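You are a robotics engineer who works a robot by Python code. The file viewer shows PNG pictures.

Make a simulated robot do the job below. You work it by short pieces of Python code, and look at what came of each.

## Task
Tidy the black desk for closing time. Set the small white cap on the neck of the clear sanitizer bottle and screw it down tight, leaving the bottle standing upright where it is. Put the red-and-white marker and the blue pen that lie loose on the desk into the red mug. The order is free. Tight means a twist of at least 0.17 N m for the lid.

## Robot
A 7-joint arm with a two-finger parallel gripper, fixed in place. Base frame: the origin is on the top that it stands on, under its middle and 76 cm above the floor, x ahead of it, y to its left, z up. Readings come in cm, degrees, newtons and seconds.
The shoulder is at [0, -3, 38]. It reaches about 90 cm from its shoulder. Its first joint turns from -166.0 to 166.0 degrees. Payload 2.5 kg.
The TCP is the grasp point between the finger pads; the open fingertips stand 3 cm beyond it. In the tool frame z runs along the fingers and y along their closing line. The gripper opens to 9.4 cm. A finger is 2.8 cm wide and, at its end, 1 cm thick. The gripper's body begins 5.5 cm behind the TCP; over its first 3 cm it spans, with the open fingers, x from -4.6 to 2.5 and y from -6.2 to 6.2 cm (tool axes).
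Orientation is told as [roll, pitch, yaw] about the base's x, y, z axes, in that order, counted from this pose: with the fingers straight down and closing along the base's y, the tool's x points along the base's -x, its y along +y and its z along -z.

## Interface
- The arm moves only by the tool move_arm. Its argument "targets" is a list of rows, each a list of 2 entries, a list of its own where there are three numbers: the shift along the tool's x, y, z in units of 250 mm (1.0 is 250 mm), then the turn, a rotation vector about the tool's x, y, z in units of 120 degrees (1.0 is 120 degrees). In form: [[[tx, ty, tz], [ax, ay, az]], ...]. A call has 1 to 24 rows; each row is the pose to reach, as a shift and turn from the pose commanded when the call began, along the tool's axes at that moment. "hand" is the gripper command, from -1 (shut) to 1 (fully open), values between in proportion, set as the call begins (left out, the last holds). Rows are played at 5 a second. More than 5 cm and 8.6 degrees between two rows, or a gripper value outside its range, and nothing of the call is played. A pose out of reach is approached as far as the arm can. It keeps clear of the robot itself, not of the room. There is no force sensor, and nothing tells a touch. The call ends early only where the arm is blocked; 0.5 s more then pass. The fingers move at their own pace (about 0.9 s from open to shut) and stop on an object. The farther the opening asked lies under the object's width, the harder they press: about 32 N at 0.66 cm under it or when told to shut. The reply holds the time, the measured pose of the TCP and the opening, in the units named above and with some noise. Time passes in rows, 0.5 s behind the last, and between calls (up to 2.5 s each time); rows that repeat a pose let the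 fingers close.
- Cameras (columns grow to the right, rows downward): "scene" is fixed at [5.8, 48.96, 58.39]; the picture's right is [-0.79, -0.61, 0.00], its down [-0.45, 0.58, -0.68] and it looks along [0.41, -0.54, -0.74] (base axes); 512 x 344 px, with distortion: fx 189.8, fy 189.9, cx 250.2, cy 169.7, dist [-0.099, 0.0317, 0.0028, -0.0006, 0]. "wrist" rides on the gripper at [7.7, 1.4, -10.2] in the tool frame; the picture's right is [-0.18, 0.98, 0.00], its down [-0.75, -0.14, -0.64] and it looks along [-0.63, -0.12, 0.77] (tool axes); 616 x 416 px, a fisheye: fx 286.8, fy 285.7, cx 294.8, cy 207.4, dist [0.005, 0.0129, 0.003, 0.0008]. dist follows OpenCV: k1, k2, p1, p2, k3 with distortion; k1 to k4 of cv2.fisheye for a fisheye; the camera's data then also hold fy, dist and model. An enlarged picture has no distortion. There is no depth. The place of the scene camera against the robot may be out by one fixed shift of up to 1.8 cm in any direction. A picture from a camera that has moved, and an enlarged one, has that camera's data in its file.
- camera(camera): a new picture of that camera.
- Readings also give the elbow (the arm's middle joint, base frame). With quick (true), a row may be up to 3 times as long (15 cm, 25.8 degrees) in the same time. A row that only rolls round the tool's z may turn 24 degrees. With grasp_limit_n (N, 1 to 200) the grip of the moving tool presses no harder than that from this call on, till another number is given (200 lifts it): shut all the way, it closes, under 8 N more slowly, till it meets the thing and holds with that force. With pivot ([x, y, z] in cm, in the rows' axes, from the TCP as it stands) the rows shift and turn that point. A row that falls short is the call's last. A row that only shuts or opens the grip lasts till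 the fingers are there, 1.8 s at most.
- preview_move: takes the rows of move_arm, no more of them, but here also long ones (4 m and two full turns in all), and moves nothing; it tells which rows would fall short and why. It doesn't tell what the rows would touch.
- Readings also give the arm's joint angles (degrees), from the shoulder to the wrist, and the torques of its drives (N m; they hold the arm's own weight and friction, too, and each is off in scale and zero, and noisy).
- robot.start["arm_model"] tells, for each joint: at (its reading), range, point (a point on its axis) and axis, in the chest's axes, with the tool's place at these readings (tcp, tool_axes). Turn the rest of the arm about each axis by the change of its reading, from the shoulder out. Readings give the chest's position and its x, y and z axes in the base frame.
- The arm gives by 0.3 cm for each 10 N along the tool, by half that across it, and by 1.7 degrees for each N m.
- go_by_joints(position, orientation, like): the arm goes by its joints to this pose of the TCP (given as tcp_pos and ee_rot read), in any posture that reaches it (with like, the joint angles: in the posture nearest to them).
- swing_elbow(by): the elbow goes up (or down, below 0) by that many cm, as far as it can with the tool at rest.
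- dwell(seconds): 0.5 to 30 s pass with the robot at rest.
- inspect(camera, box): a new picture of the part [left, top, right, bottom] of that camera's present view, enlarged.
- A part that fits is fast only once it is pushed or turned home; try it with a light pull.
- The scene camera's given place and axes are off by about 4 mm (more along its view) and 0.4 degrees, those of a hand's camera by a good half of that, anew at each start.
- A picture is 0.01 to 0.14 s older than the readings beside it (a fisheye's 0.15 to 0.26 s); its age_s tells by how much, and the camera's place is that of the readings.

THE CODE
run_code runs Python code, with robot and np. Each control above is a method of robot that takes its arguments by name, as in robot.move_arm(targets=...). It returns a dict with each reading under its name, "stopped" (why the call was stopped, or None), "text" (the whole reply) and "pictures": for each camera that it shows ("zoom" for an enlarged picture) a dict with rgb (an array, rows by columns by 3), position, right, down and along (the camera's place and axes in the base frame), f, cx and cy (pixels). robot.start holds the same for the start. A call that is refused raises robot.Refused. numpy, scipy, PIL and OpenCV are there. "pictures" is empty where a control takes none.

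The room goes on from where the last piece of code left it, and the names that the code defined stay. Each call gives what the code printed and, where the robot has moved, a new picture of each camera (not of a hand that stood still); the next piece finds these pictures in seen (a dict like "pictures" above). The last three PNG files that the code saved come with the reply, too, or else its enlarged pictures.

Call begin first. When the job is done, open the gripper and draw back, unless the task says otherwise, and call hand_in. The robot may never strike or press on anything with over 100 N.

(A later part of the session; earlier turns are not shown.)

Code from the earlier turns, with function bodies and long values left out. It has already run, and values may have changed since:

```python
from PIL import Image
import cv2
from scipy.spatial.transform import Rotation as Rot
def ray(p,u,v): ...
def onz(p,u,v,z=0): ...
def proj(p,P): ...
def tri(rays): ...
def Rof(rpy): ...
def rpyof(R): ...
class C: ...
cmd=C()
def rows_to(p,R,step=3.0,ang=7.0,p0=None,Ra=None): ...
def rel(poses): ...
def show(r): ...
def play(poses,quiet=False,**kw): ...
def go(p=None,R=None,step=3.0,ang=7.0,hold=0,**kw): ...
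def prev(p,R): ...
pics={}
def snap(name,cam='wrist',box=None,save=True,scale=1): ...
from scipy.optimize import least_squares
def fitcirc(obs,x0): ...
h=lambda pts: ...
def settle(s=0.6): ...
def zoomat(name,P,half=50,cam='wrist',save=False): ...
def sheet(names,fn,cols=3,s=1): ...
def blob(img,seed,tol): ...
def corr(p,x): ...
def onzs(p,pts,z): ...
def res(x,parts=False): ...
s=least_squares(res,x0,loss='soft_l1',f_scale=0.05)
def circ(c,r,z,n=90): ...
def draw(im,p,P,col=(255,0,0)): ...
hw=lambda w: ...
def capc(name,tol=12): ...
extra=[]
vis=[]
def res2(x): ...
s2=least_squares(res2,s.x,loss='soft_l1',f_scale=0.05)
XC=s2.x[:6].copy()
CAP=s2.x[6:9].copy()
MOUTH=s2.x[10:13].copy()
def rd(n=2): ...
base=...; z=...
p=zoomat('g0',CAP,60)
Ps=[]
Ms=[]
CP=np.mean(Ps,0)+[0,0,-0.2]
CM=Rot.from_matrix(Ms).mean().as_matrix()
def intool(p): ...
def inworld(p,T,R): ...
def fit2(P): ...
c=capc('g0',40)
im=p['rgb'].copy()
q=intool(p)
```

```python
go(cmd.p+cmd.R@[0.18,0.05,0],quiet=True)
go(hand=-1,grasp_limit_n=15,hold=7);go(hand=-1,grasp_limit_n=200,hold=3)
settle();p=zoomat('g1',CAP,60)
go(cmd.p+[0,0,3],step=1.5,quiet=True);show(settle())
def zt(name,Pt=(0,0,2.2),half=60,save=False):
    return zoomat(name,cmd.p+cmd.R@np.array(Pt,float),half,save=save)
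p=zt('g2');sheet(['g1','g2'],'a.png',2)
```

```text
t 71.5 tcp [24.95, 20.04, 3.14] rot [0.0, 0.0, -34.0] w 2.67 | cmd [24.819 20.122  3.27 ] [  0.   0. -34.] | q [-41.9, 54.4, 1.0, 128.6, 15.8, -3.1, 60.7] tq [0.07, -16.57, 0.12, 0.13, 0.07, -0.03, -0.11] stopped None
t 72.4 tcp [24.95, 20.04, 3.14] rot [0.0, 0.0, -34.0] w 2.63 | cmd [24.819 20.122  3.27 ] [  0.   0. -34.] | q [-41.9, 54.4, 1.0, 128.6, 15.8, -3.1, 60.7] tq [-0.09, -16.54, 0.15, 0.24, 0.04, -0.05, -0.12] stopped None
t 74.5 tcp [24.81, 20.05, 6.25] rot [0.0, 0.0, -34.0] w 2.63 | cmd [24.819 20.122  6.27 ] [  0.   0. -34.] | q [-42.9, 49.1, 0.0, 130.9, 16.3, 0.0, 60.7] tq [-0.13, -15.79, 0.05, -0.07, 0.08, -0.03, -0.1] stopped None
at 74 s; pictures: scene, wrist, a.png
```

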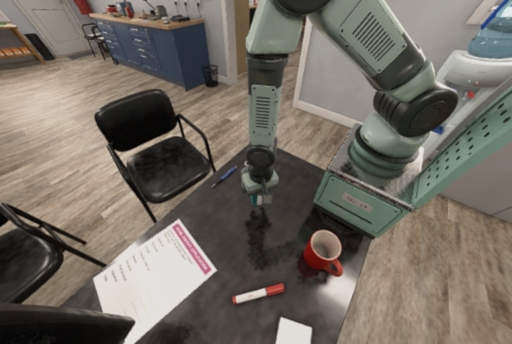

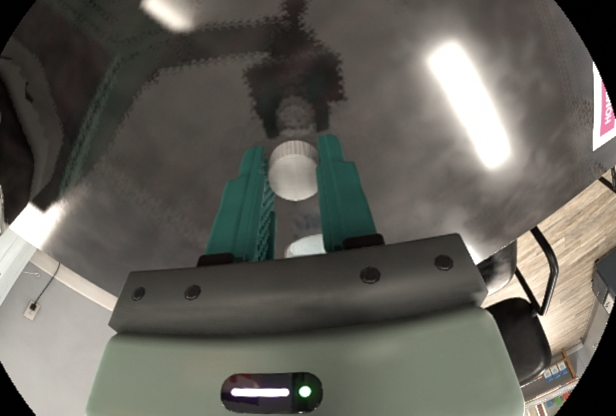

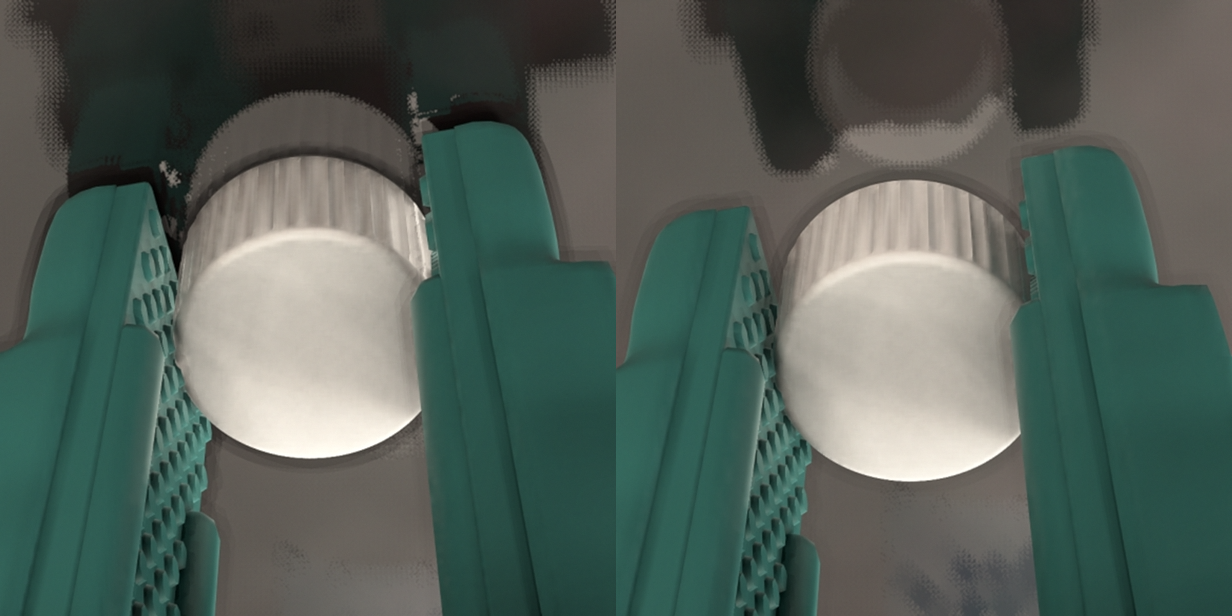

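```python
go([24.82,20.12,19.5],quiet=True)
go([MOUTH[0],MOUTH[1],19.5],quiet=True)
COL=np.array([MOUTH[0],MOUTH[1],11.49])
hv=[]
for k,y in enumerate((-10,80,170)):
    go([MOUTH[0],MOUTH[1],18.5],[0,0,y],ang=8,quiet=True);show(settle(0.8))
    p=zt(f'h{k}',(0,0,4.5),65);p['T']=cmd.p.copy();p['R']=cmd.R.copy()
    im=p['rgb'].copy();draw(im,intool(p),circ([0,0],1.41,18.5-11.49));draw(im,intool(p),circ([0,0],1.41,3.25),(0,0,255));hv.append(im)
sheet(hv,'a.png',3);sheet(['h0','h1','h2'],'b.png',3)
```

```text
t 79.0 tcp [33.47, 14.11, 18.5] rot [0.0, -0.1, -9.9] w 2.63 | cmd [33.458 14.193 18.5  ] [  0.   0. -10.] | q [-28.8, 30.7, -2.0, 127.1, 2.6, 22.3, 34.7] tq [0.0, -14.41, -0.16, -2.63, 0.07, -0.03, -0.11] stopped None
t 82.7 tcp [33.58, 14.21, 18.46] rot [-0.1, -0.1, 79.9] w 2.63 | cmd [33.458 14.193 18.5  ] [ 0.  0. 80.] | q [-10.1, 32.3, 20.1, 127.1, -26.3, 24.3, -28.4] tq [-0.11, -14.17, 1.46, -2.54, 0.05, -0.02, -0.1] stopped None
t 86.2 tcp [33.44, 14.16, 18.39] rot [0.0, -0.1, 170.1] w 2.63 | cmd [33.458 14.193 18.5  ] [  0.   0. 170.] | q [7.4, 38.4, 41.8, 127.1, -50.1, 32.7, -97.2] tq [-0.14, -13.94, 3.46, -2.25, 0.06, -0.03, -0.1] stopped None
at 86 s; pictures: scene, wrist, a.png, b.png
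```

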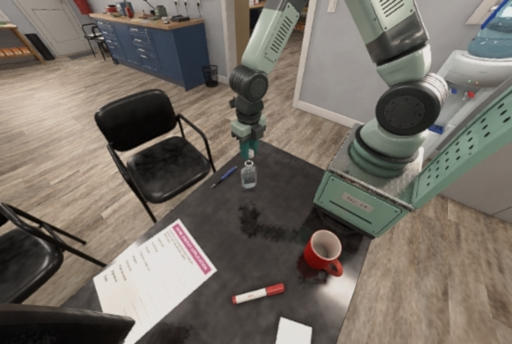

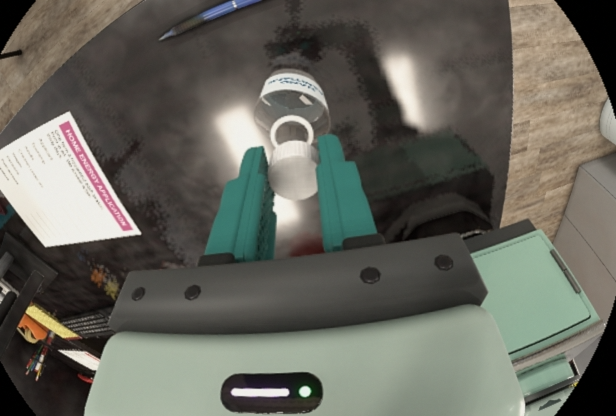

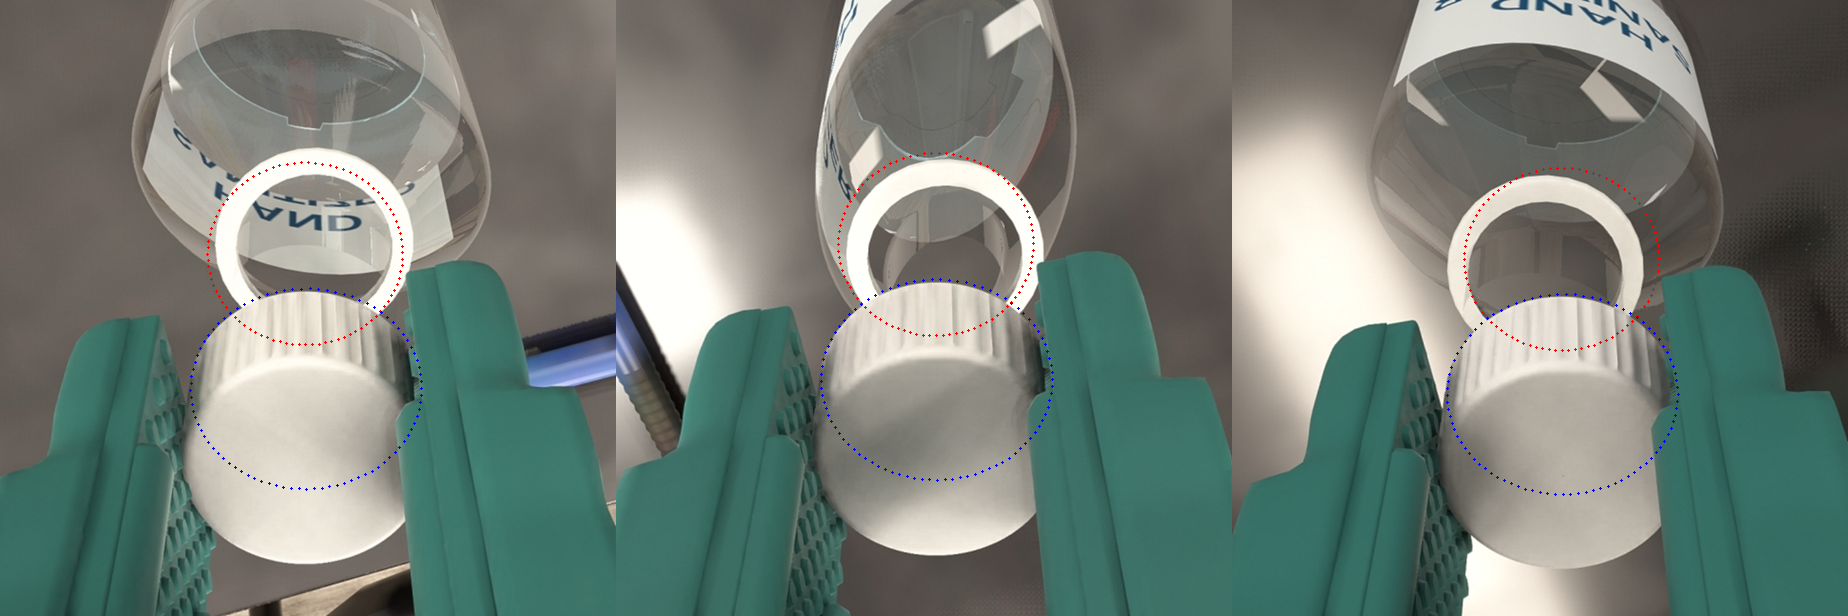

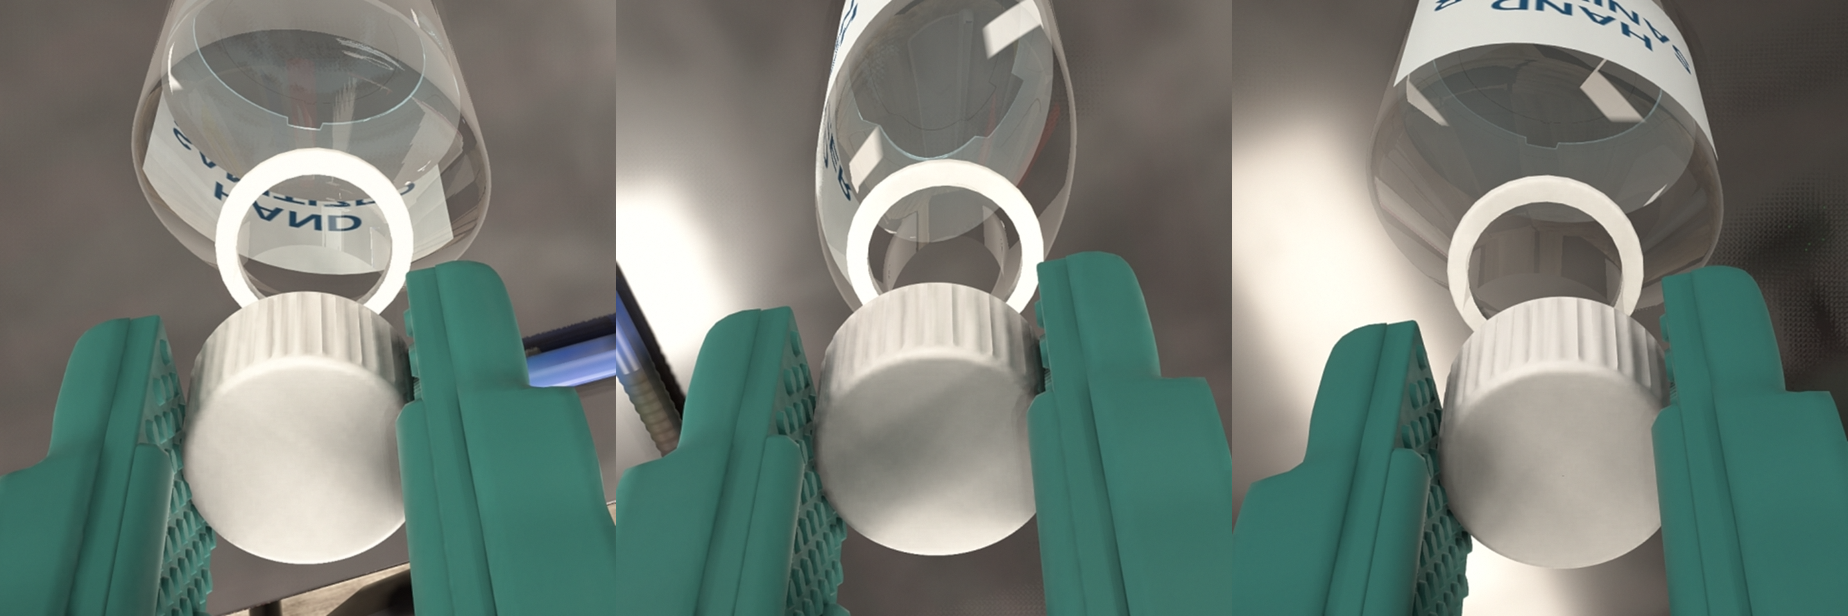

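```python
def collar(name,zt_,seed=None):
    p=pics[name];q=intool(p)
    # radial edge search on the near half of the collar's outer edge
    g=cv2.GaussianBlur(p['rgb'].astype(float).min(2),(3,3),0)
    c=np.zeros(2)
    from scipy.ndimage import map_coordinates
    for it in range(3):
        pts=[]
        for a in np.radians(np.arange(-85,70,4)):
            rr=np.linspace(1.0,1.9,90) if it==0 else np.linspace(1.25,1.6,50)
            P=np.stack([c[0]+rr*np.cos(a),c[1]+rr*np.sin(a),zt_+0*rr],1);uv=proj(q,P)
            v=map_coordinates(g,[uv[:,1],uv[:,0]],order=1);d=np.diff(v);k=np.argmin(d)
            pts.append((P[k]+P[k+1])/2)
        pts=np.array(pts)
        t=least_squares(lambda x:np.r_[np.linalg.norm(pts[:,:2]-x[:2],axis=1)-x[2],(x[2]-1.415)*2],[*c,1.41],loss='soft_l1',f_scale=0.01);c=t.x[:2]
    return t.x,np.median(abs(t.fun))
for k in range(3):
    p=pics[f'h{k}'];c,e=collar(f'h{k}',18.5-11.49);print(c,e,p['T']+p['R']@[c[0],c[1],7])
```

```text
[0.171 0.16  1.415] 0.00326728844653168 [33.317 14.38  11.5  ]
[-0.114  0.107  1.42 ] 0.0022615377482486654 [33.372 14.324 11.5  ]
[-0.065 -0.255  1.418] 0.0020597525015474405 [33.438 14.456 11.5  ]
at 86 s; pictures: none, as the robot has not moved
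```

```python
AX=np.array([33.40,14.41])
go([*AX,18.5],[0,0,215],quiet=True)
hv=[]
for k,z in enumerate((18.5,17.0)):
    go([*AX,z],step=0.8,quiet=True);show(settle(0.8))
    p=zt(f'i{k}',(0,0,4.0),55);p['T']=cmd.p.copy();p['R']=cmd.R.copy()
    im=p['rgb'].copy();draw(im,intool(p),circ([0,0],1.41,z-11.49));draw(im,intool(p),circ([0,0],1.41,3.25),(0,0,255));hv.append(im)
    c,e=collar(f'i{k}',z-11.49);print(c,e,p['T']+p['R']@[c[0],c[1],7])
zoomat('s1',COL+[0.8,-1.5,1],18,'scene')
sheet(hv+['s1'],'a.png',3);print(cmd.last['text'])
```

```text
t 89.0 tcp [33.44, 14.39, 18.21] rot [0.1, 0.0, -145.1] w 2.63 | cmd [33.4  14.41 18.5 ] [   0.    0. -145.] | q [13.6, 43.3, 51.1, 126.8, -58.7, 38.7, -134.4] tq [-0.14, -13.84, 4.45, -2.09, 0.03, -0.05, -0.11] stopped None
[-0.064  0.002  1.418] 0.0009326661261005453 [33.349 14.372 11.5  ]
t 90.6 tcp [33.54, 14.34, 16.89] rot [0.1, 0.0, -145.1] w 2.63 | cmd [33.4  14.41 17.  ] [   0.    0. -145.] | q [11.8, 44.8, 48.5, 126.8, -61.4, 37.1, -132.2] tq [-0.14, -14.35, 4.48, -1.87, 0.05, -0.02, -0.11] stopped None
[-0.08  -0.016  1.422] 0.0033276024163434448 [33.325 14.377 10.   ]
t: 90.6
tcp_pos: [33.54, 14.34, 16.89]
ee_rot: [0.1, 0.0, -145.1]
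width: 2.63
joint angles: [11.8, 44.8, 48.5, 126.8, -61.4, 37.1, -132.2]
joint torques: [-0.14, -14.35, 4.48, -1.87, 0.05, -0.02, -0.11]
elbow: [27.5, -5.78, 62.28]
chest position: [-0.07, 0.0, 38.05]
chest axes: [[1.0, 0.0, 0.0], [0.0, 1.0, 0.0], [0.0, 0.0, 1.0]]
at 91 s; pictures: scene, wrist, a.png
```

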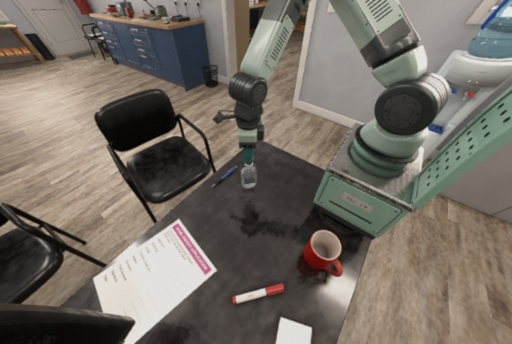

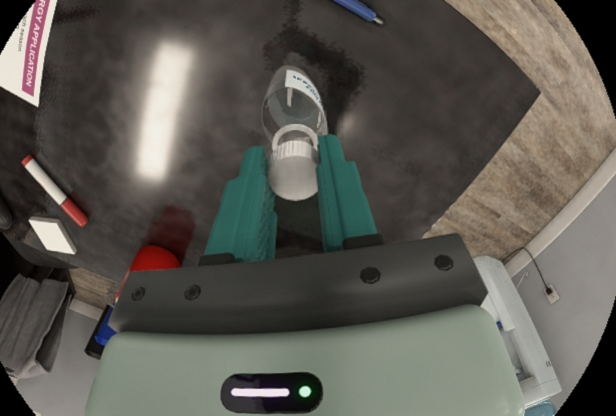

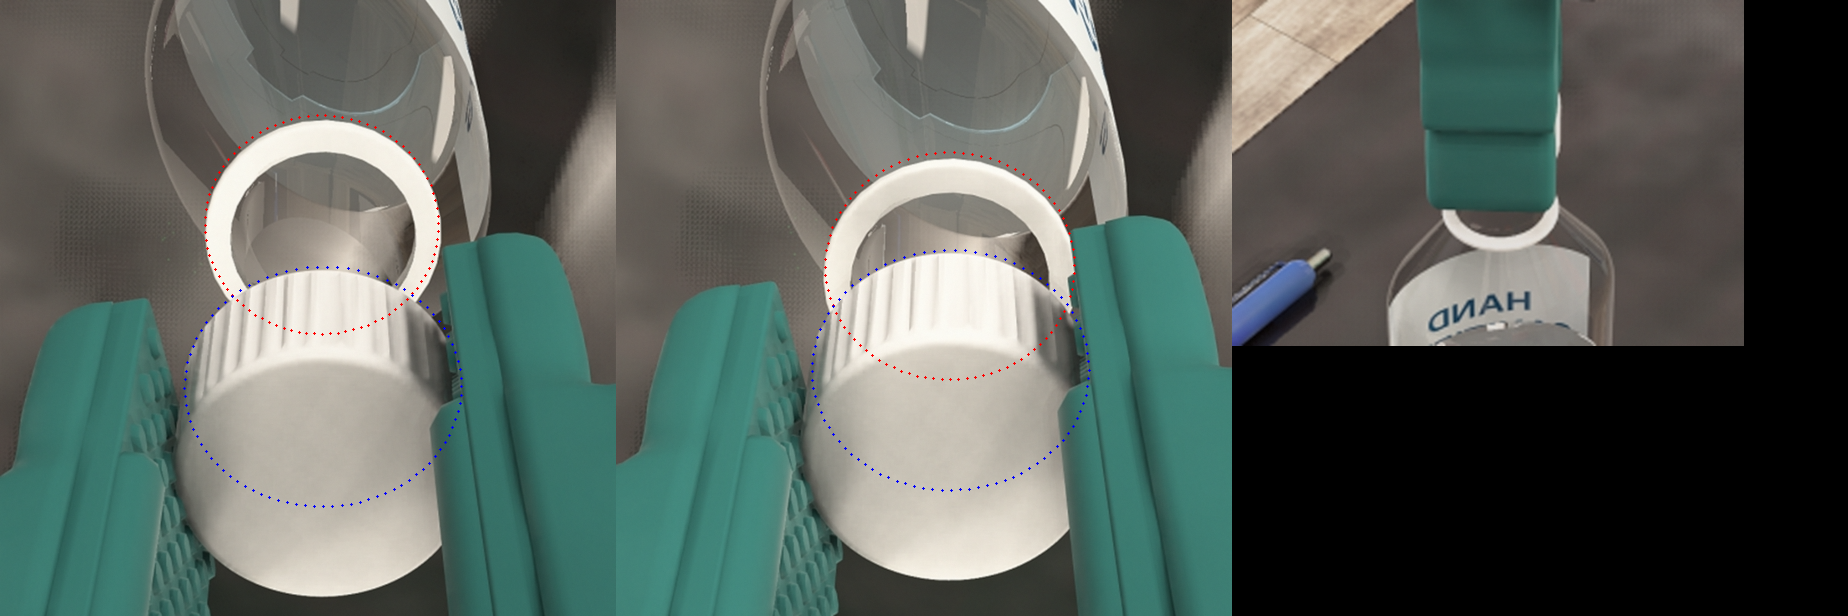

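```python
AM=robot.start['arm_model']
def fk(q):
    Rr=np.eye(3);t=np.zeros(3);axs=[];pts=[]
    for i in range(7):
        a=np.array(AM['axis'][i]);a/=np.linalg.norm(a);c=np.array(AM['point'][i])
        axs.append(Rr@a);pts.append(Rr@c+t)
        Ri=Rot.from_rotvec(a*np.radians(q[i]-AM['at'][i])).as_matrix()
        t=t+Rr@(c-Ri@c);Rr=Rr@Ri
    T=Rr@np.array(AM['tcp'])+t
    J=np.array([np.r_[np.cross(a,(T-c)/100),a] for a,c in zip(axs,pts)]).T
    return T+[0,0,38.05],J
def force(r,b):
    J=fk(r['joint angles'])[1];d=np.array(r['joint torques'])-b['joint torques']
    w=1/np.array([.08,.08,.06,.07,.016,.01,.014])
    A=-J.T[:,[0,1,2,5]]
    return np.linalg.lstsq(A*w[:,None],d*w,rcond=None)[0]
AX=np.array([33.36,14.38])
go([*AX,16.8],quiet=True);b=rd(3);print(b)
for z in np.arange(16.6,14.55,-0.15):
    go([*AX,z],quiet=True);r=rd(1);F=force(r,b)
    print(round(z,2),r['tcp_pos'],fk(r['joint angles'])[0],F,r['joint torques'])
    if F[2]>4 or np.linalg.norm(F[:2])>4: break
p=zt('j0',(0,0,3),55);im=p['rgb'].copy();draw(im,intool(p),circ([0,0],1.41,z-11.49));draw(im,intool(p),circ([0,0],1.41,3.25),(0,0,255))
zoomat('s1',COL+[0.8,-1.5,-3],25,'scene');sheet([im,'s1'],'a.png',2)
```

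```text
{'tcp_pos': array([33.32, 14.32, 16.79]), 'ee_rot': array([   0.1,    0. , -145.1]), 'joint torques': array([ -0.097, -14.263,   4.473,  -1.897,   0.043,  -0.043,  -0.117]), 'joint angles': array([  11.7,   44.9,   48.3,  127. ,  -61.8,   36.8, -131.9]), 'width': np.float64(2.63)}
16.6 [33.41 14.28 16.49] [33.41  14.289 16.553] [ 0.15   0.062 -0.412 -0.033] [ -0.07 -14.4    4.57  -1.74   0.02  -0.03  -0.14]
16.45 [33.22 14.35 16.33] [33.356 14.397 16.363] [ 0.193  0.086 -0.322 -0.012] [ -0.25 -14.35   4.47  -1.87   0.06  -0.02  -0.13]
16.3 [33.43 14.29 16.17] [33.376 14.303 16.253] [ 0.15   0.033 -0.098 -0.001] [ -0.17 -14.44   4.39  -1.69   0.05  -0.04  -0.11]
16.15 [33.37 14.42 16.08] [33.344 14.425 16.172] [ 0.003  0.042 -0.188  0.004] [  0.04 -14.38   4.48  -1.81   0.04  -0.04  -0.11]
16.0 [33.31 14.36 16.02] [33.353 14.324 15.982] [ 0.24   0.118 -0.495 -0.021] [ -0.11 -14.5    4.51  -1.62   0.03  -0.02  -0.12]
15.85 [33.47 14.33 15.86] [33.348 14.326 15.821] [-0.06   0.358 -0.259  0.006] [ -0.06 -14.61   4.25  -1.66   0.01   0.02  -0.09]
15.7 [33.42 14.28 15.67] [33.473 14.242 15.702] [ 0.215  0.113 -0.555  0.   ] [  0.04 -14.64   4.45  -1.52   0.04  -0.03  -0.1 ]
15.55 [33.47 14.31 15.52] [33.331 14.35  15.572] [ 0.559 -1.246  1.543 -0.023] [ -0.5  -13.81   4.68  -1.46   0.1   -0.3   -0.14]
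15.4 [33.35 14.33 15.54] [33.397 14.352 15.589] [-0.594 -2.098  6.338  0.001] [ -0.5  -12.81   3.99  -1.37  -0.02  -0.51  -0.11]
at 102 s; pictures: scene, wrist, a.png
```

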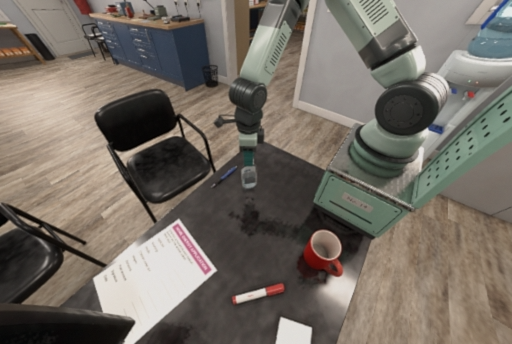

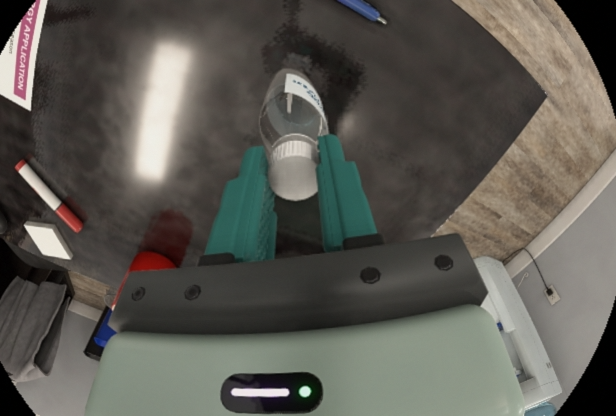

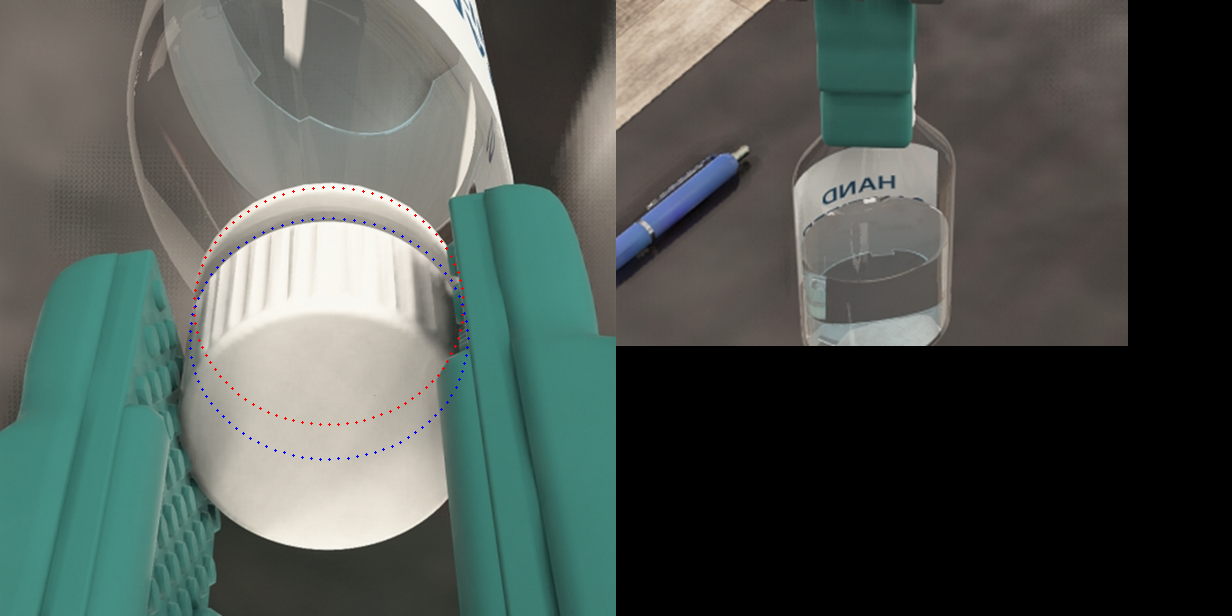

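```python
vis=[]
for n in ('cm3','cm1','cm2'):
    p=corr(pics[n],XC);im=np.clip((p['rgb'].astype(float)-70)*3.5,0,255).astype(np.uint8);im2=im.copy()
    for z,col in ((0.84,(255,0,0)),(1.4,(0,255,0))): draw(im2,p,circ(MOUTH,1.1,MOUTH[2]+z,40),col)
    vis+= [im[200:560,100:500],im2[200:560,100:500]]
sheet(vis[0::2]+vis[1::2],'a.png',3,1.5)
```

```text
at 102 s; pictures: a.png
```

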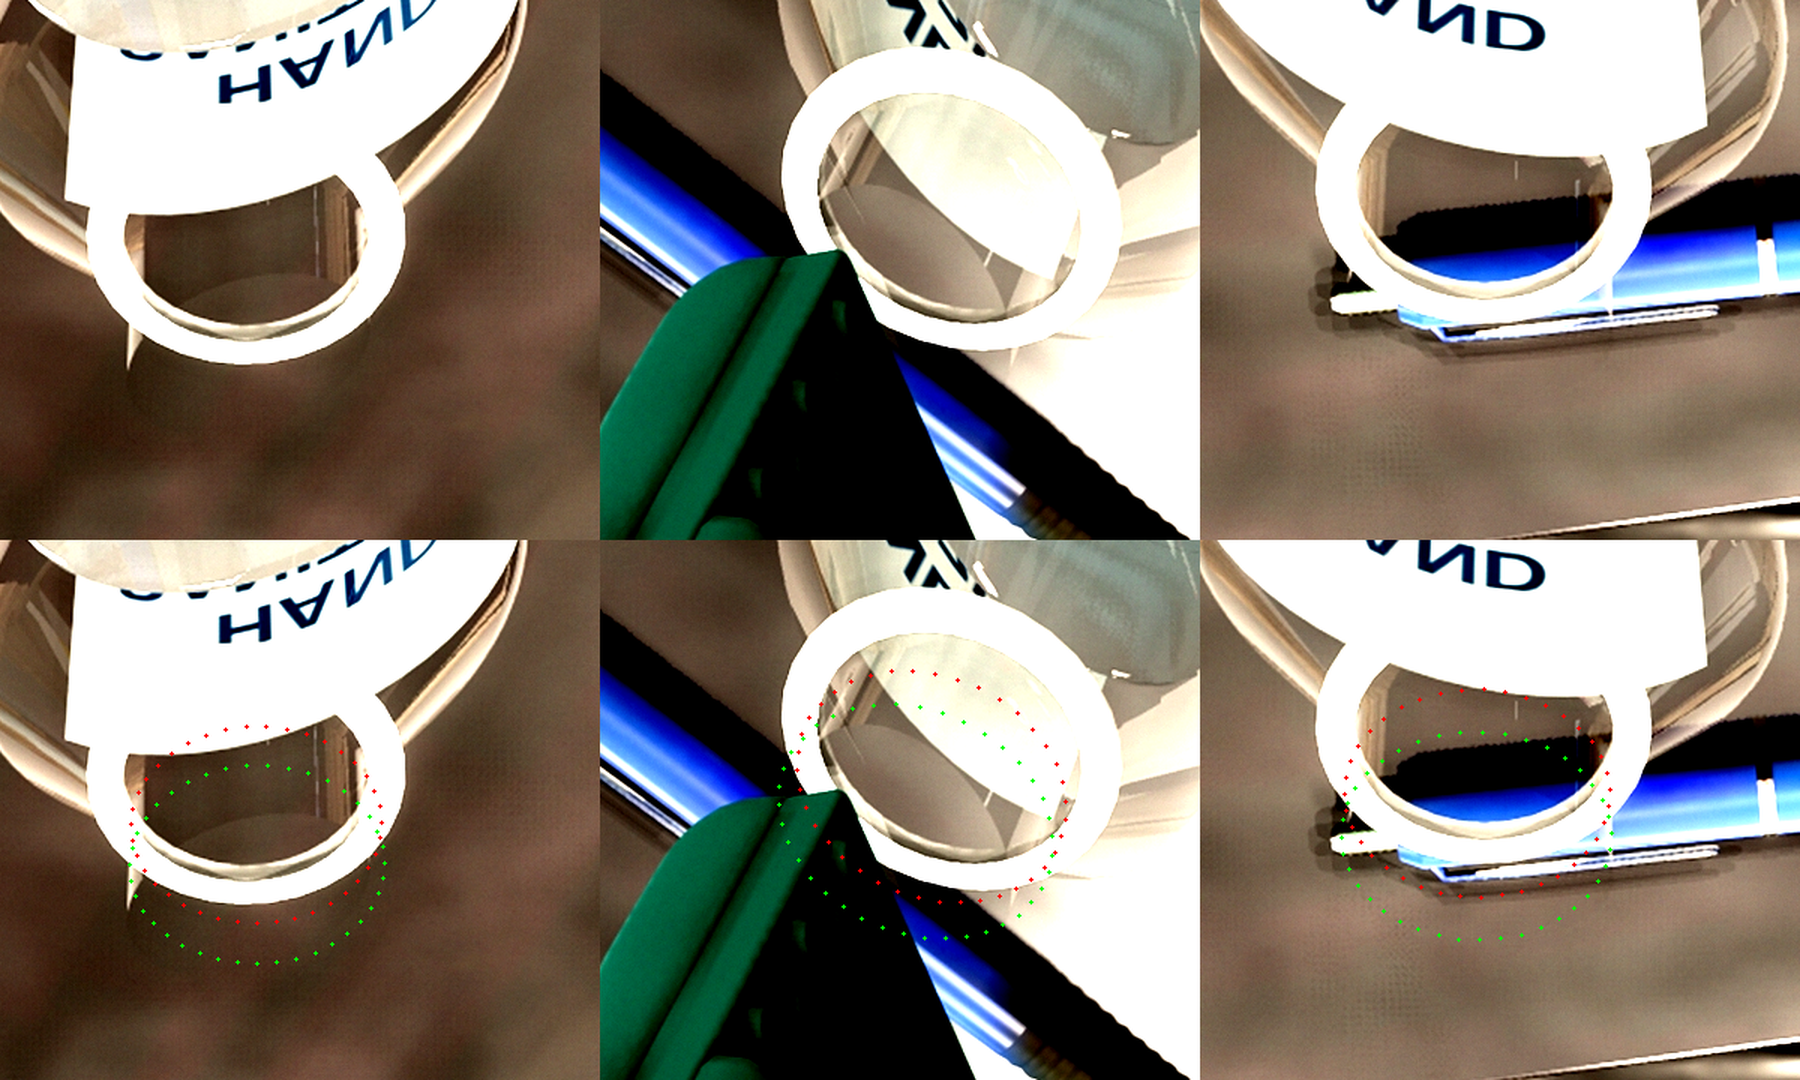

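```python
def greg(q):
    Rr=np.eye(3);axs=[];Rs=[]
    for i in range(7):
        a=np.array(AM['axis'][i]);a/=np.linalg.norm(a);axs.append(Rr@a)
        Rr=Rr@Rot.from_rotvec(a*np.radians(q[i]-AM['at'][i])).as_matrix();Rs.append(Rr)
    Y=np.zeros((7,21))
    for i in range(7):
        for j in range(i,7): Y[i,3*j:3*j+3]=np.cross([0,0,1],axs[i])@Rs[j]
    return Y
free=[pics[n]['rd'] for n in ['m5']+[f'c{i}' for i in range(6)]+['e0','e1','e2','g0','g2','h0','h1','h2','i0','i1']]+[b,b,robot.start]
sig=np.array([.08,.08,.06,.07,.016,.01,.014])
Ys=[greg(r['joint angles']) for r in free];Ts=[np.array(r['joint torques']) for r in free]
def gm(x,Y): return (1+x[21:28])*(Y@x[:21])+x[28:35]
sg=least_squares(lambda x:np.r_[np.concatenate([(gm(x,Y)-t)/sig for Y,t in zip(Ys,Ts)]),x[:21]/10,x[21:28]/0.05,x[28:]/0.5],np.zeros(35));GX=sg.x
print(np.std([(gm(GX,Y)-t) for Y,t in zip(Ys,Ts)],0),GX[21:])
def wrench(r):
    J=fk(r['joint angles'])[1];d=(np.array(r['joint torques'])-gm(GX,greg(r['joint angles'])))/(1+GX[21:28])
    w=1/np.array([.1,.1,.08,.08,.05,.05,.014])
    J=J.copy();J[:3]+=np.cross(J[3:].T,[0,0,-0.025]).T
    A=-J.T[:,[0,1,2,5]]
    return np.linalg.lstsq(A*w[:,None],d*w,rcond=None)[0]
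yaw=215
def stat(tag=''):
    r=rd(1);F=wrench(r);print(tag,'yaw',yaw,'zc',round(cmd.p[2],2),'fk',fk(r['joint angles'])[0],'rot',r['ee_rot'],'q7',r['joint angles'][6],'w',r['width'],'F',F[:3].round(1),'Mz',round(F[3],3));return F
def sc(n): return zoomat(n,COL+[0.8,-1.5,-5],25,'scene')['rgb'][:,130:390]
go([*AX,15.25],quiet=True);stat();seq=[sc('t')]
for k in range(4):
    yaw-=20;go([*AX,15.25],[0,0,yaw],ang=5,quiet=True);F=stat();seq.append(sc('t'))
    if abs(F[3])>0.2 or np.linalg.norm(F[:2])>10: break
sheet(seq,'a.png',5,1.4);zt('j1',(0,0,3),55,save=True)
```

```text
[0.119 0.088 0.061 0.064 0.018 0.016 0.017] [ 0.    -0.013  0.039 -0.012  0.003 -0.013  0.    -0.052  0.25   0.042  0.913  0.057 -0.743 -0.114]
 yaw 215 zc 15.25 fk [33.407 14.375 15.56 ] rot [   0.2   -0.1 -145. ] q7 -130.2 w 2.63 F [-1.2 -2.1 12.4] Mz 0.003
 yaw 195 zc 15.25 fk [33.4   14.23  15.514] rot [   0.2    0.  -165. ] q7 -113.0 w 2.63 F [-0.9 -1.   9.2] Mz 0.02
 yaw 175 zc 15.25 fk [33.437 14.252 15.552] rot [  0.2   0.  175.1] q7 -96.2 w 2.63 F [-0.6 -0.8  9.1] Mz 0.047
 yaw 155 zc 15.25 fk [33.458 14.259 15.513] rot [  0.2   0.1 154.9] q7 -80.2 w 2.63 F [-2.  -1.6 10.1] Mz 0.05
 yaw 135 zc 15.25 fk [33.416 14.262 15.49 ] rot [  0.2   0.1 135. ] q7 -64.5 w 2.63 F [-2.5 -1.9  9.9] Mz 0.009
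at 110 s; pictures: scene, wrist, a.png, j1.png
```

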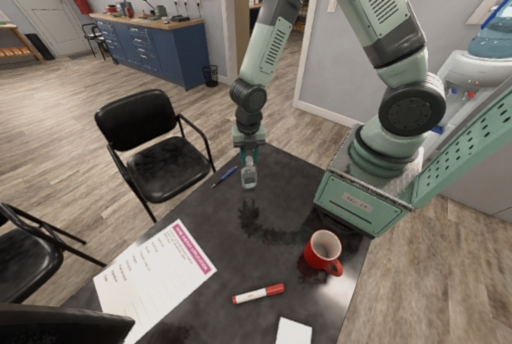

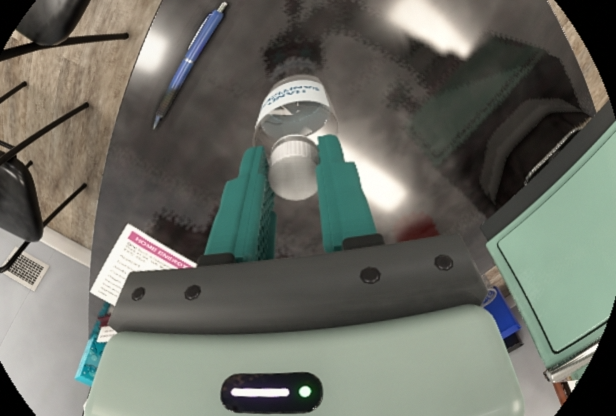

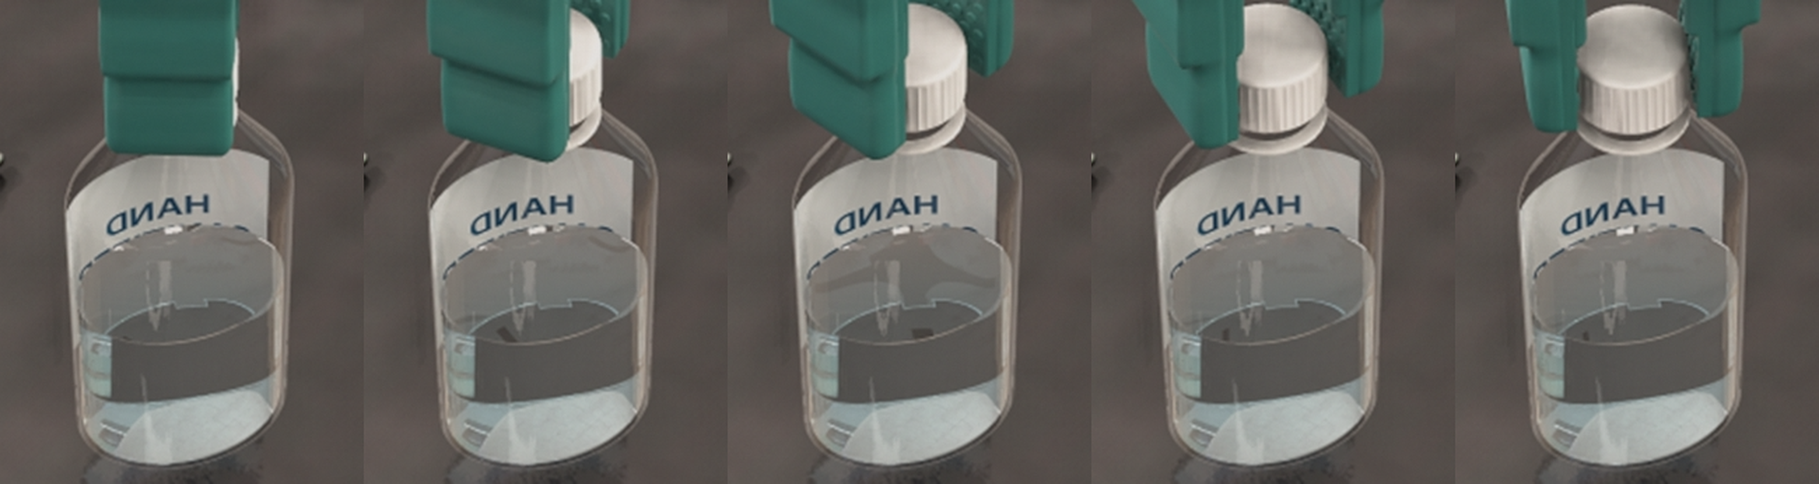

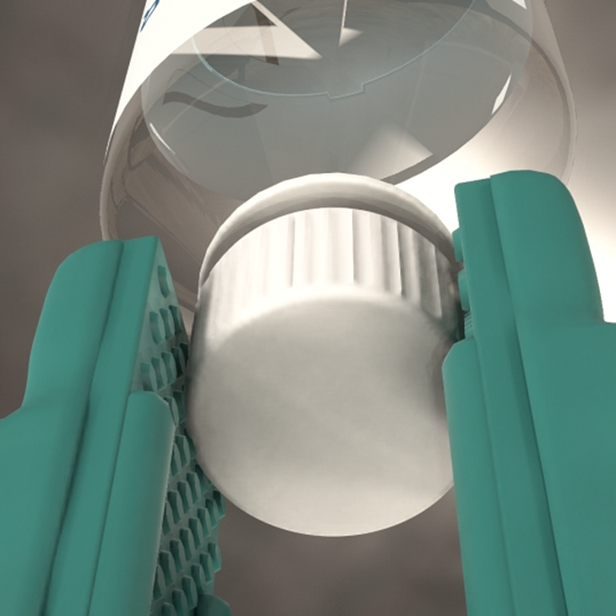

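```python
AX=AX+[-0.03,-0.025];zc=14.95
go([*AX,zc],quiet=True);F=stat();seq=[sc('t')]
for k in range(14):
    yaw-=15
    AX=AX+np.clip(F[:2]*0.015*0.6,-.04,.04);zc+=np.clip((F[2]-20)*0.03*0.5,-.1,.1)-0.01
    go([*AX,zc],[0,0,yaw],ang=5,quiet=True);F=stat()
    if k%3==2: seq.append(sc('t'))
    if abs(F[3])>0.13 or np.linalg.norm(F[:2])>10: break
seq.append(sc('t'));print(AX)
sheet(seq,'a.png',6,1.2);zt('j2',(0,0,3),55,save=True)
```

```text
yaw 135 zc 14.95 fk [33.406 14.237 15.497] rot [  0.2   0.3 134.9] q7 -64.0 w 2.63 F [-1.4 -2.7 15.4] Mz -0.007
 yaw 120 zc 14.87 fk [33.428 14.235 15.469] rot [  0.2   0.1 120.2] q7 -53.6 w 2.63 F [-2.  -1.4 18.2] Mz 0.04
 yaw 105 zc 14.83 fk [33.399 14.158 15.425] rot [  0.1   0.2 105.2] q7 -42.7 w 2.63 F [-2.  -1.4 20.8] Mz 0.005
 yaw 90 zc 14.84 fk [33.313 14.217 15.431] rot [ 0.   0.3 90. ] q7 -32.2 w 2.63 F [-1.9 -1.3 17.3] Mz 0.023
 yaw 75 zc 14.79 fk [33.376 14.162 15.421] rot [ 0.   0.1 75.1] q7 -22.3 w 2.63 F [-2.  -0.8 17.1] Mz 0.006
 yaw 60 zc 14.73 fk [33.352 14.282 15.424] rot [ 0.1  0.1 59.9] q7 -12.4 w 2.63 F [-2.1 -0.9 20.6] Mz 0.005
 yaw 45 zc 14.73 fk [33.312 14.263 15.396] rot [ 0.1  0.2 45.2] q7 -3.1 w 2.63 F [-2.4 -1.  20.8] Mz 0.024
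 yaw 30 zc 14.73 fk [33.34  14.231 15.366] rot [ 0.1  0.1 30.3] q7 6.3 w 2.63 F [-2.6 -1.  20. ] Mz 0.024
 yaw 15 zc 14.72 fk [33.332 14.311 15.363] rot [ 0.1  0.1 14.8] q7 15.8 w 2.63 F [-2.8 -0.7 20.3] Mz 0.024
 yaw 0 zc 14.72 fk [33.251 14.26  15.348] rot [0.2 0.  0.3] q7 24.9 w 2.63 F [-0.9  0.8 16.7] Mz 0.043
 yaw -15 zc 14.66 fk [33.273 14.239 15.328] rot [  0.2   0.  -14.7] q7 34.1 w 2.63 F [-0.9  0.6 19.7] Mz 0.027
 yaw -30 zc 14.64 fk [33.332 14.328 15.327] rot [  0.2   0.1 -30. ] q7 43.6 w 2.63 F [-1.2  0.6 20. ] Mz 0.045
 yaw -45 zc 14.63 fk [33.295 14.293 15.298] rot [  0.2  -0.4 -44.6] q7 53.1 w 2.63 F [ 0.6 -1.5 17.3] Mz 0.069
 yaw -60 zc 14.58 fk [33.295 14.258 15.276] rot [  0.1   0.1 -59.9] q7 62.5 w 2.63 F [-0.6  0.8 19.6] Mz 0.115
 yaw -75 zc 14.57 fk [33.315 14.124 15.27 ] rot [  0.2  -0.1 -74.5] q7 72.4 w 2.63 F [-0.7 -1.3 23.7] Mz 0.176
[33.13  14.266]
at 132 s; pictures: scene, wrist, a.png, j2.png
```

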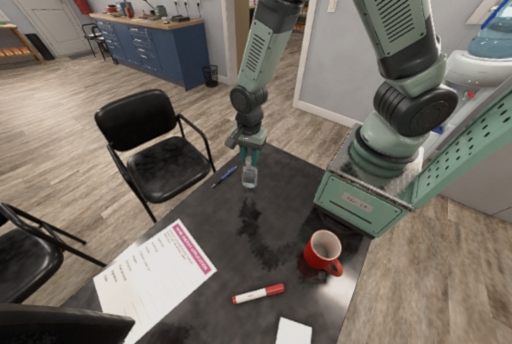

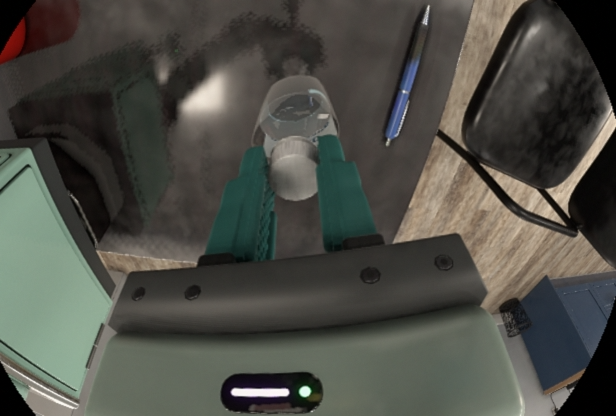

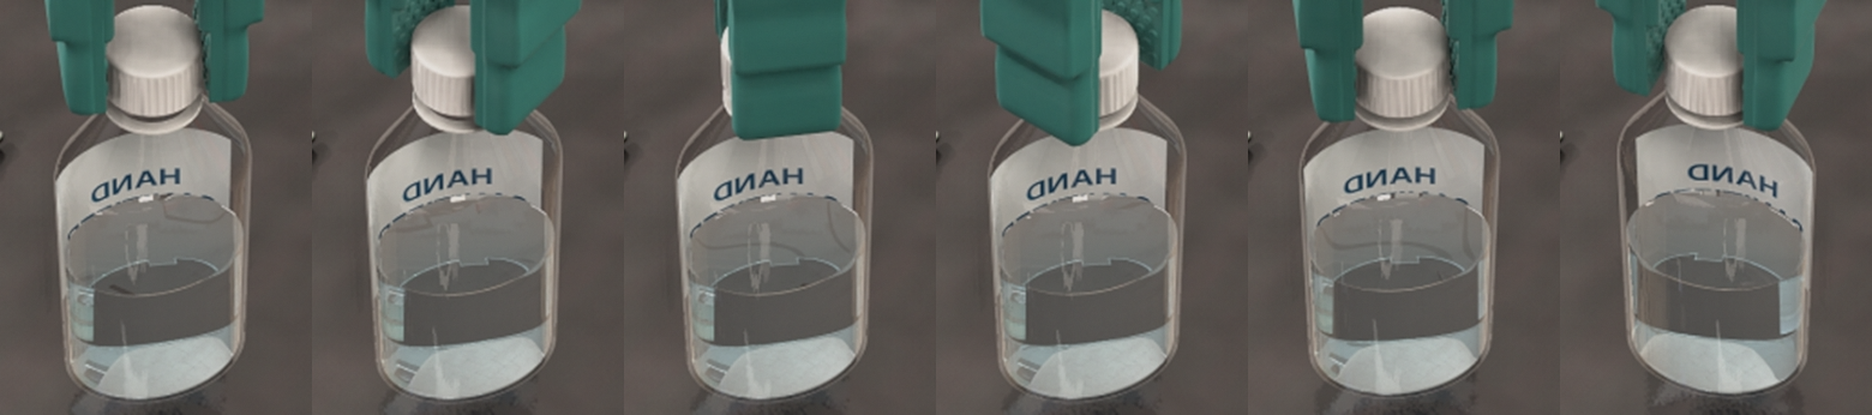

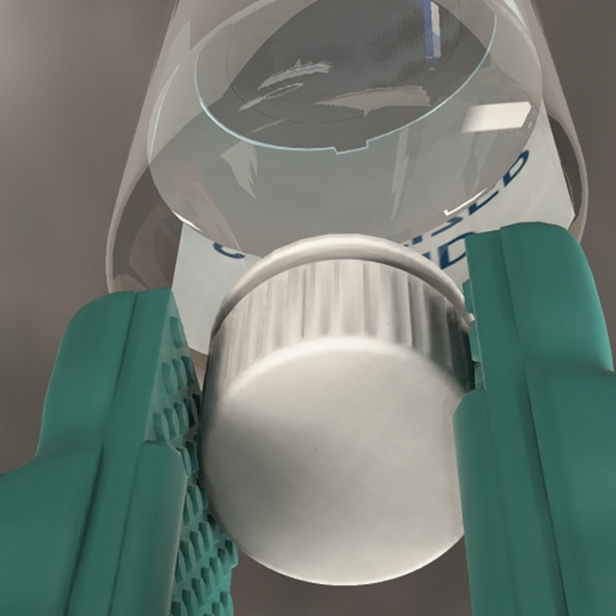

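```python
ref=seq[0];seq2=[ref,sc('t')]
print([round(stat()[3],3) for i in range(2)])
AX=np.array([33.28,14.25])
go([*AX,15.2],step=0.2,quiet=True);stat()
go([*AX,15.33],step=0.2,quiet=True);stat()
for k in range(2):
    yaw+=15;go([*AX,15.33],[0,0,yaw],ang=5,quiet=True);stat();seq2.append(sc('t'))
sheet(seq2,'a.png',6,1.6)
```

```text
yaw -75 zc 14.57 fk [33.296 14.188 15.281] rot [  0.3  -0.3 -74.8] q7 72.6 w 2.63 F [-0.4 -1.2 23.2] Mz 0.143
 yaw -75 zc 14.57 fk [33.296 14.188 15.281] rot [  0.2  -0.3 -74.9] q7 72.6 w 2.63 F [-0.5 -1.1 23. ] Mz 0.084
[np.float64(0.143), np.float64(0.084)]
 yaw -75 zc 15.2 fk [33.304 14.204 15.265] rot [  0.1  -0.2 -74.9] q7 74.9 w 2.63 F [-0.4  0.2  3.5] Mz 0.001
 yaw -75 zc 15.33 fk [33.409 14.166 15.338] rot [  0.2  -0.2 -75. ] q7 74.9 w 2.63 F [-0.3  0.2  0.6] Mz 0.02
 yaw -60 zc 15.33 fk [33.241 14.183 15.29 ] rot [  0.   -0.1 -60.1] q7 65.1 w 2.63 F [-0.4 -0.1  0.4] Mz 0.005
 yaw -45 zc 15.33 fk [33.294 14.108 15.286] rot [  0.   0. -45.] q7 55.3 w 2.63 F [-0.1  0.   0.2] Mz 0.034
at 139 s; pictures: scene, wrist
```

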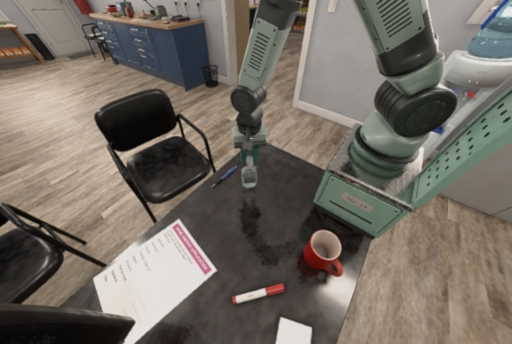

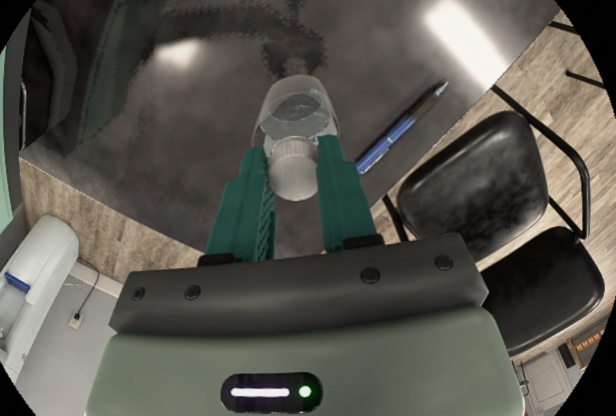

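```python
sheet(seq2,'b.png',4,1.6);zt('j3',(0,0,3),55,save=True)
```

```text
at 139 s; pictures: b.png, j3.png
```

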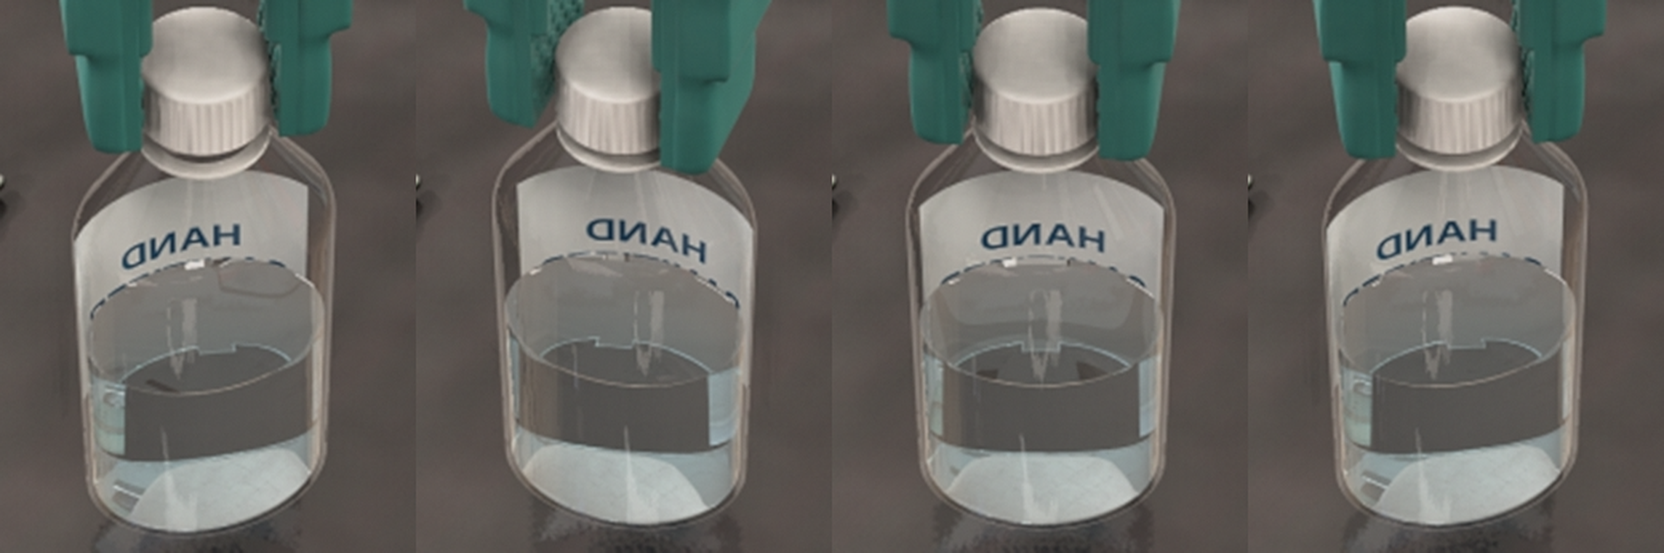

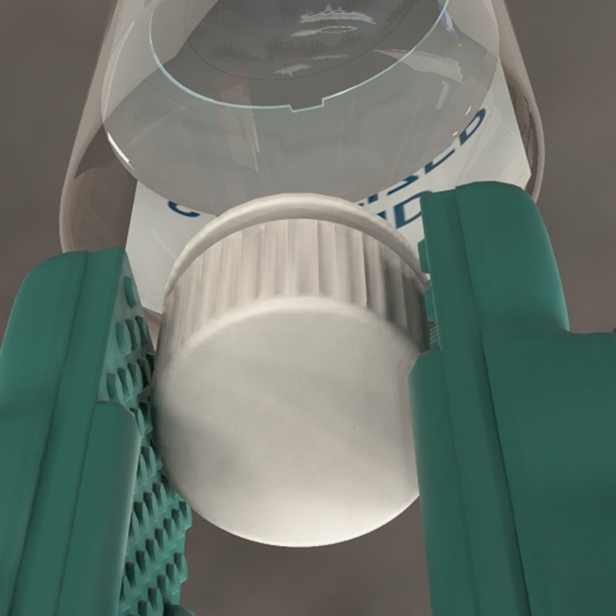

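```python
AX=np.array([33.29,14.24])
for zc in (15.0,14.7,14.4,14.2,14.05):
    go([*AX,zc],step=0.15,quiet=True);F=stat()
    if F[2]>40 or np.linalg.norm(F[:2])>8: break
zt('j4',(0,0,3),55);seq3=[sc('t')]
for k in range(6):
    yaw-=4;r=go([*AX,zc],[0,0,yaw],ang=2,quiet=True);print('   at once Mz',round(wrench(r)[3],3),r['joint torques'][6]);F=stat();seq3.append(sc('t'))
    if F[3]>0.28 or np.linalg.norm(F[:2])>10: break
zt('j5',(0,0,3),55)
sheet(seq3,'a.png',7,1.0);sheet(['j4','j5'],'b.png',2)
```

```text
yaw -45 zc 15.0 fk [33.335 14.144 15.309] rot [  0.1  -0.1 -45.2] q7 55.3 w 2.63 F [-1.  -0.3  8.7] Mz 0.024
 yaw -45 zc 14.7 fk [33.344 14.157 15.267] rot [  0.1  -0.1 -45.2] q7 55.3 w 2.63 F [-2.1 -1.  17.3] Mz 0.022
 yaw -45 zc 14.4 fk [33.394 14.186 15.295] rot [  0.   -0.1 -45.2] q7 55.4 w 2.63 F [-3.1 -1.8 25.6] Mz 0.023
 yaw -45 zc 14.2 fk [33.407 14.116 15.267] rot [  0.1  -0.1 -45.2] q7 55.3 w 2.63 F [-2.9 -0.8 28.1] Mz 0.003
 yaw -45 zc 14.05 fk [33.393 14.218 15.248] rot [  0.    0.  -45.2] q7 55.3 w 2.63 F [-4.  -2.1 34. ] Mz 0.003
   at once Mz 0.216 0.1
 yaw -49 zc 14.05 fk [33.411 14.225 15.24 ] rot [ -0.2   0.2 -48.7] q7 57.4 w 2.63 F [-3.9 -0.5 36.3] Mz 0.125
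   at once Mz 0.207 0.09
 yaw -53 zc 14.05 fk [33.483 14.216 15.295] rot [  0.    0.2 -52.9] q7 60.0 w 2.63 F [-3.3 -0.1 33.4] Mz 0.135
   at once Mz 0.266 0.15
 yaw -57 zc 14.05 fk [33.441 14.259 15.231] rot [  0.3   0.1 -56.8] q7 62.4 w 2.63 F [-1.5  0.9 33.4] Mz 0.148
   at once Mz 0.241 0.12
 yaw -61 zc 14.05 fk [33.559 14.284 15.29 ] rot [  0.2   0.2 -60.6] q7 65.0 w 2.63 F [-1.2  0.  32.8] Mz 0.204
   at once Mz 0.279 0.16
 yaw -65 zc 14.05 fk [33.6   14.326 15.254] rot [  0.2   0.1 -64.5] q7 67.5 w 2.63 F [-2.3  0.2 35.8] Mz 0.197
   at once Mz 0.26 0.14
 yaw -69 zc 14.05 fk [33.573 14.294 15.249] rot [  0.3  -0.1 -68.3] q7 70.1 w 2.63 F [ 0.8  0.1 32.1] Mz 0.208
at 151 s; pictures: scene, wrist, a.png, b.png
```

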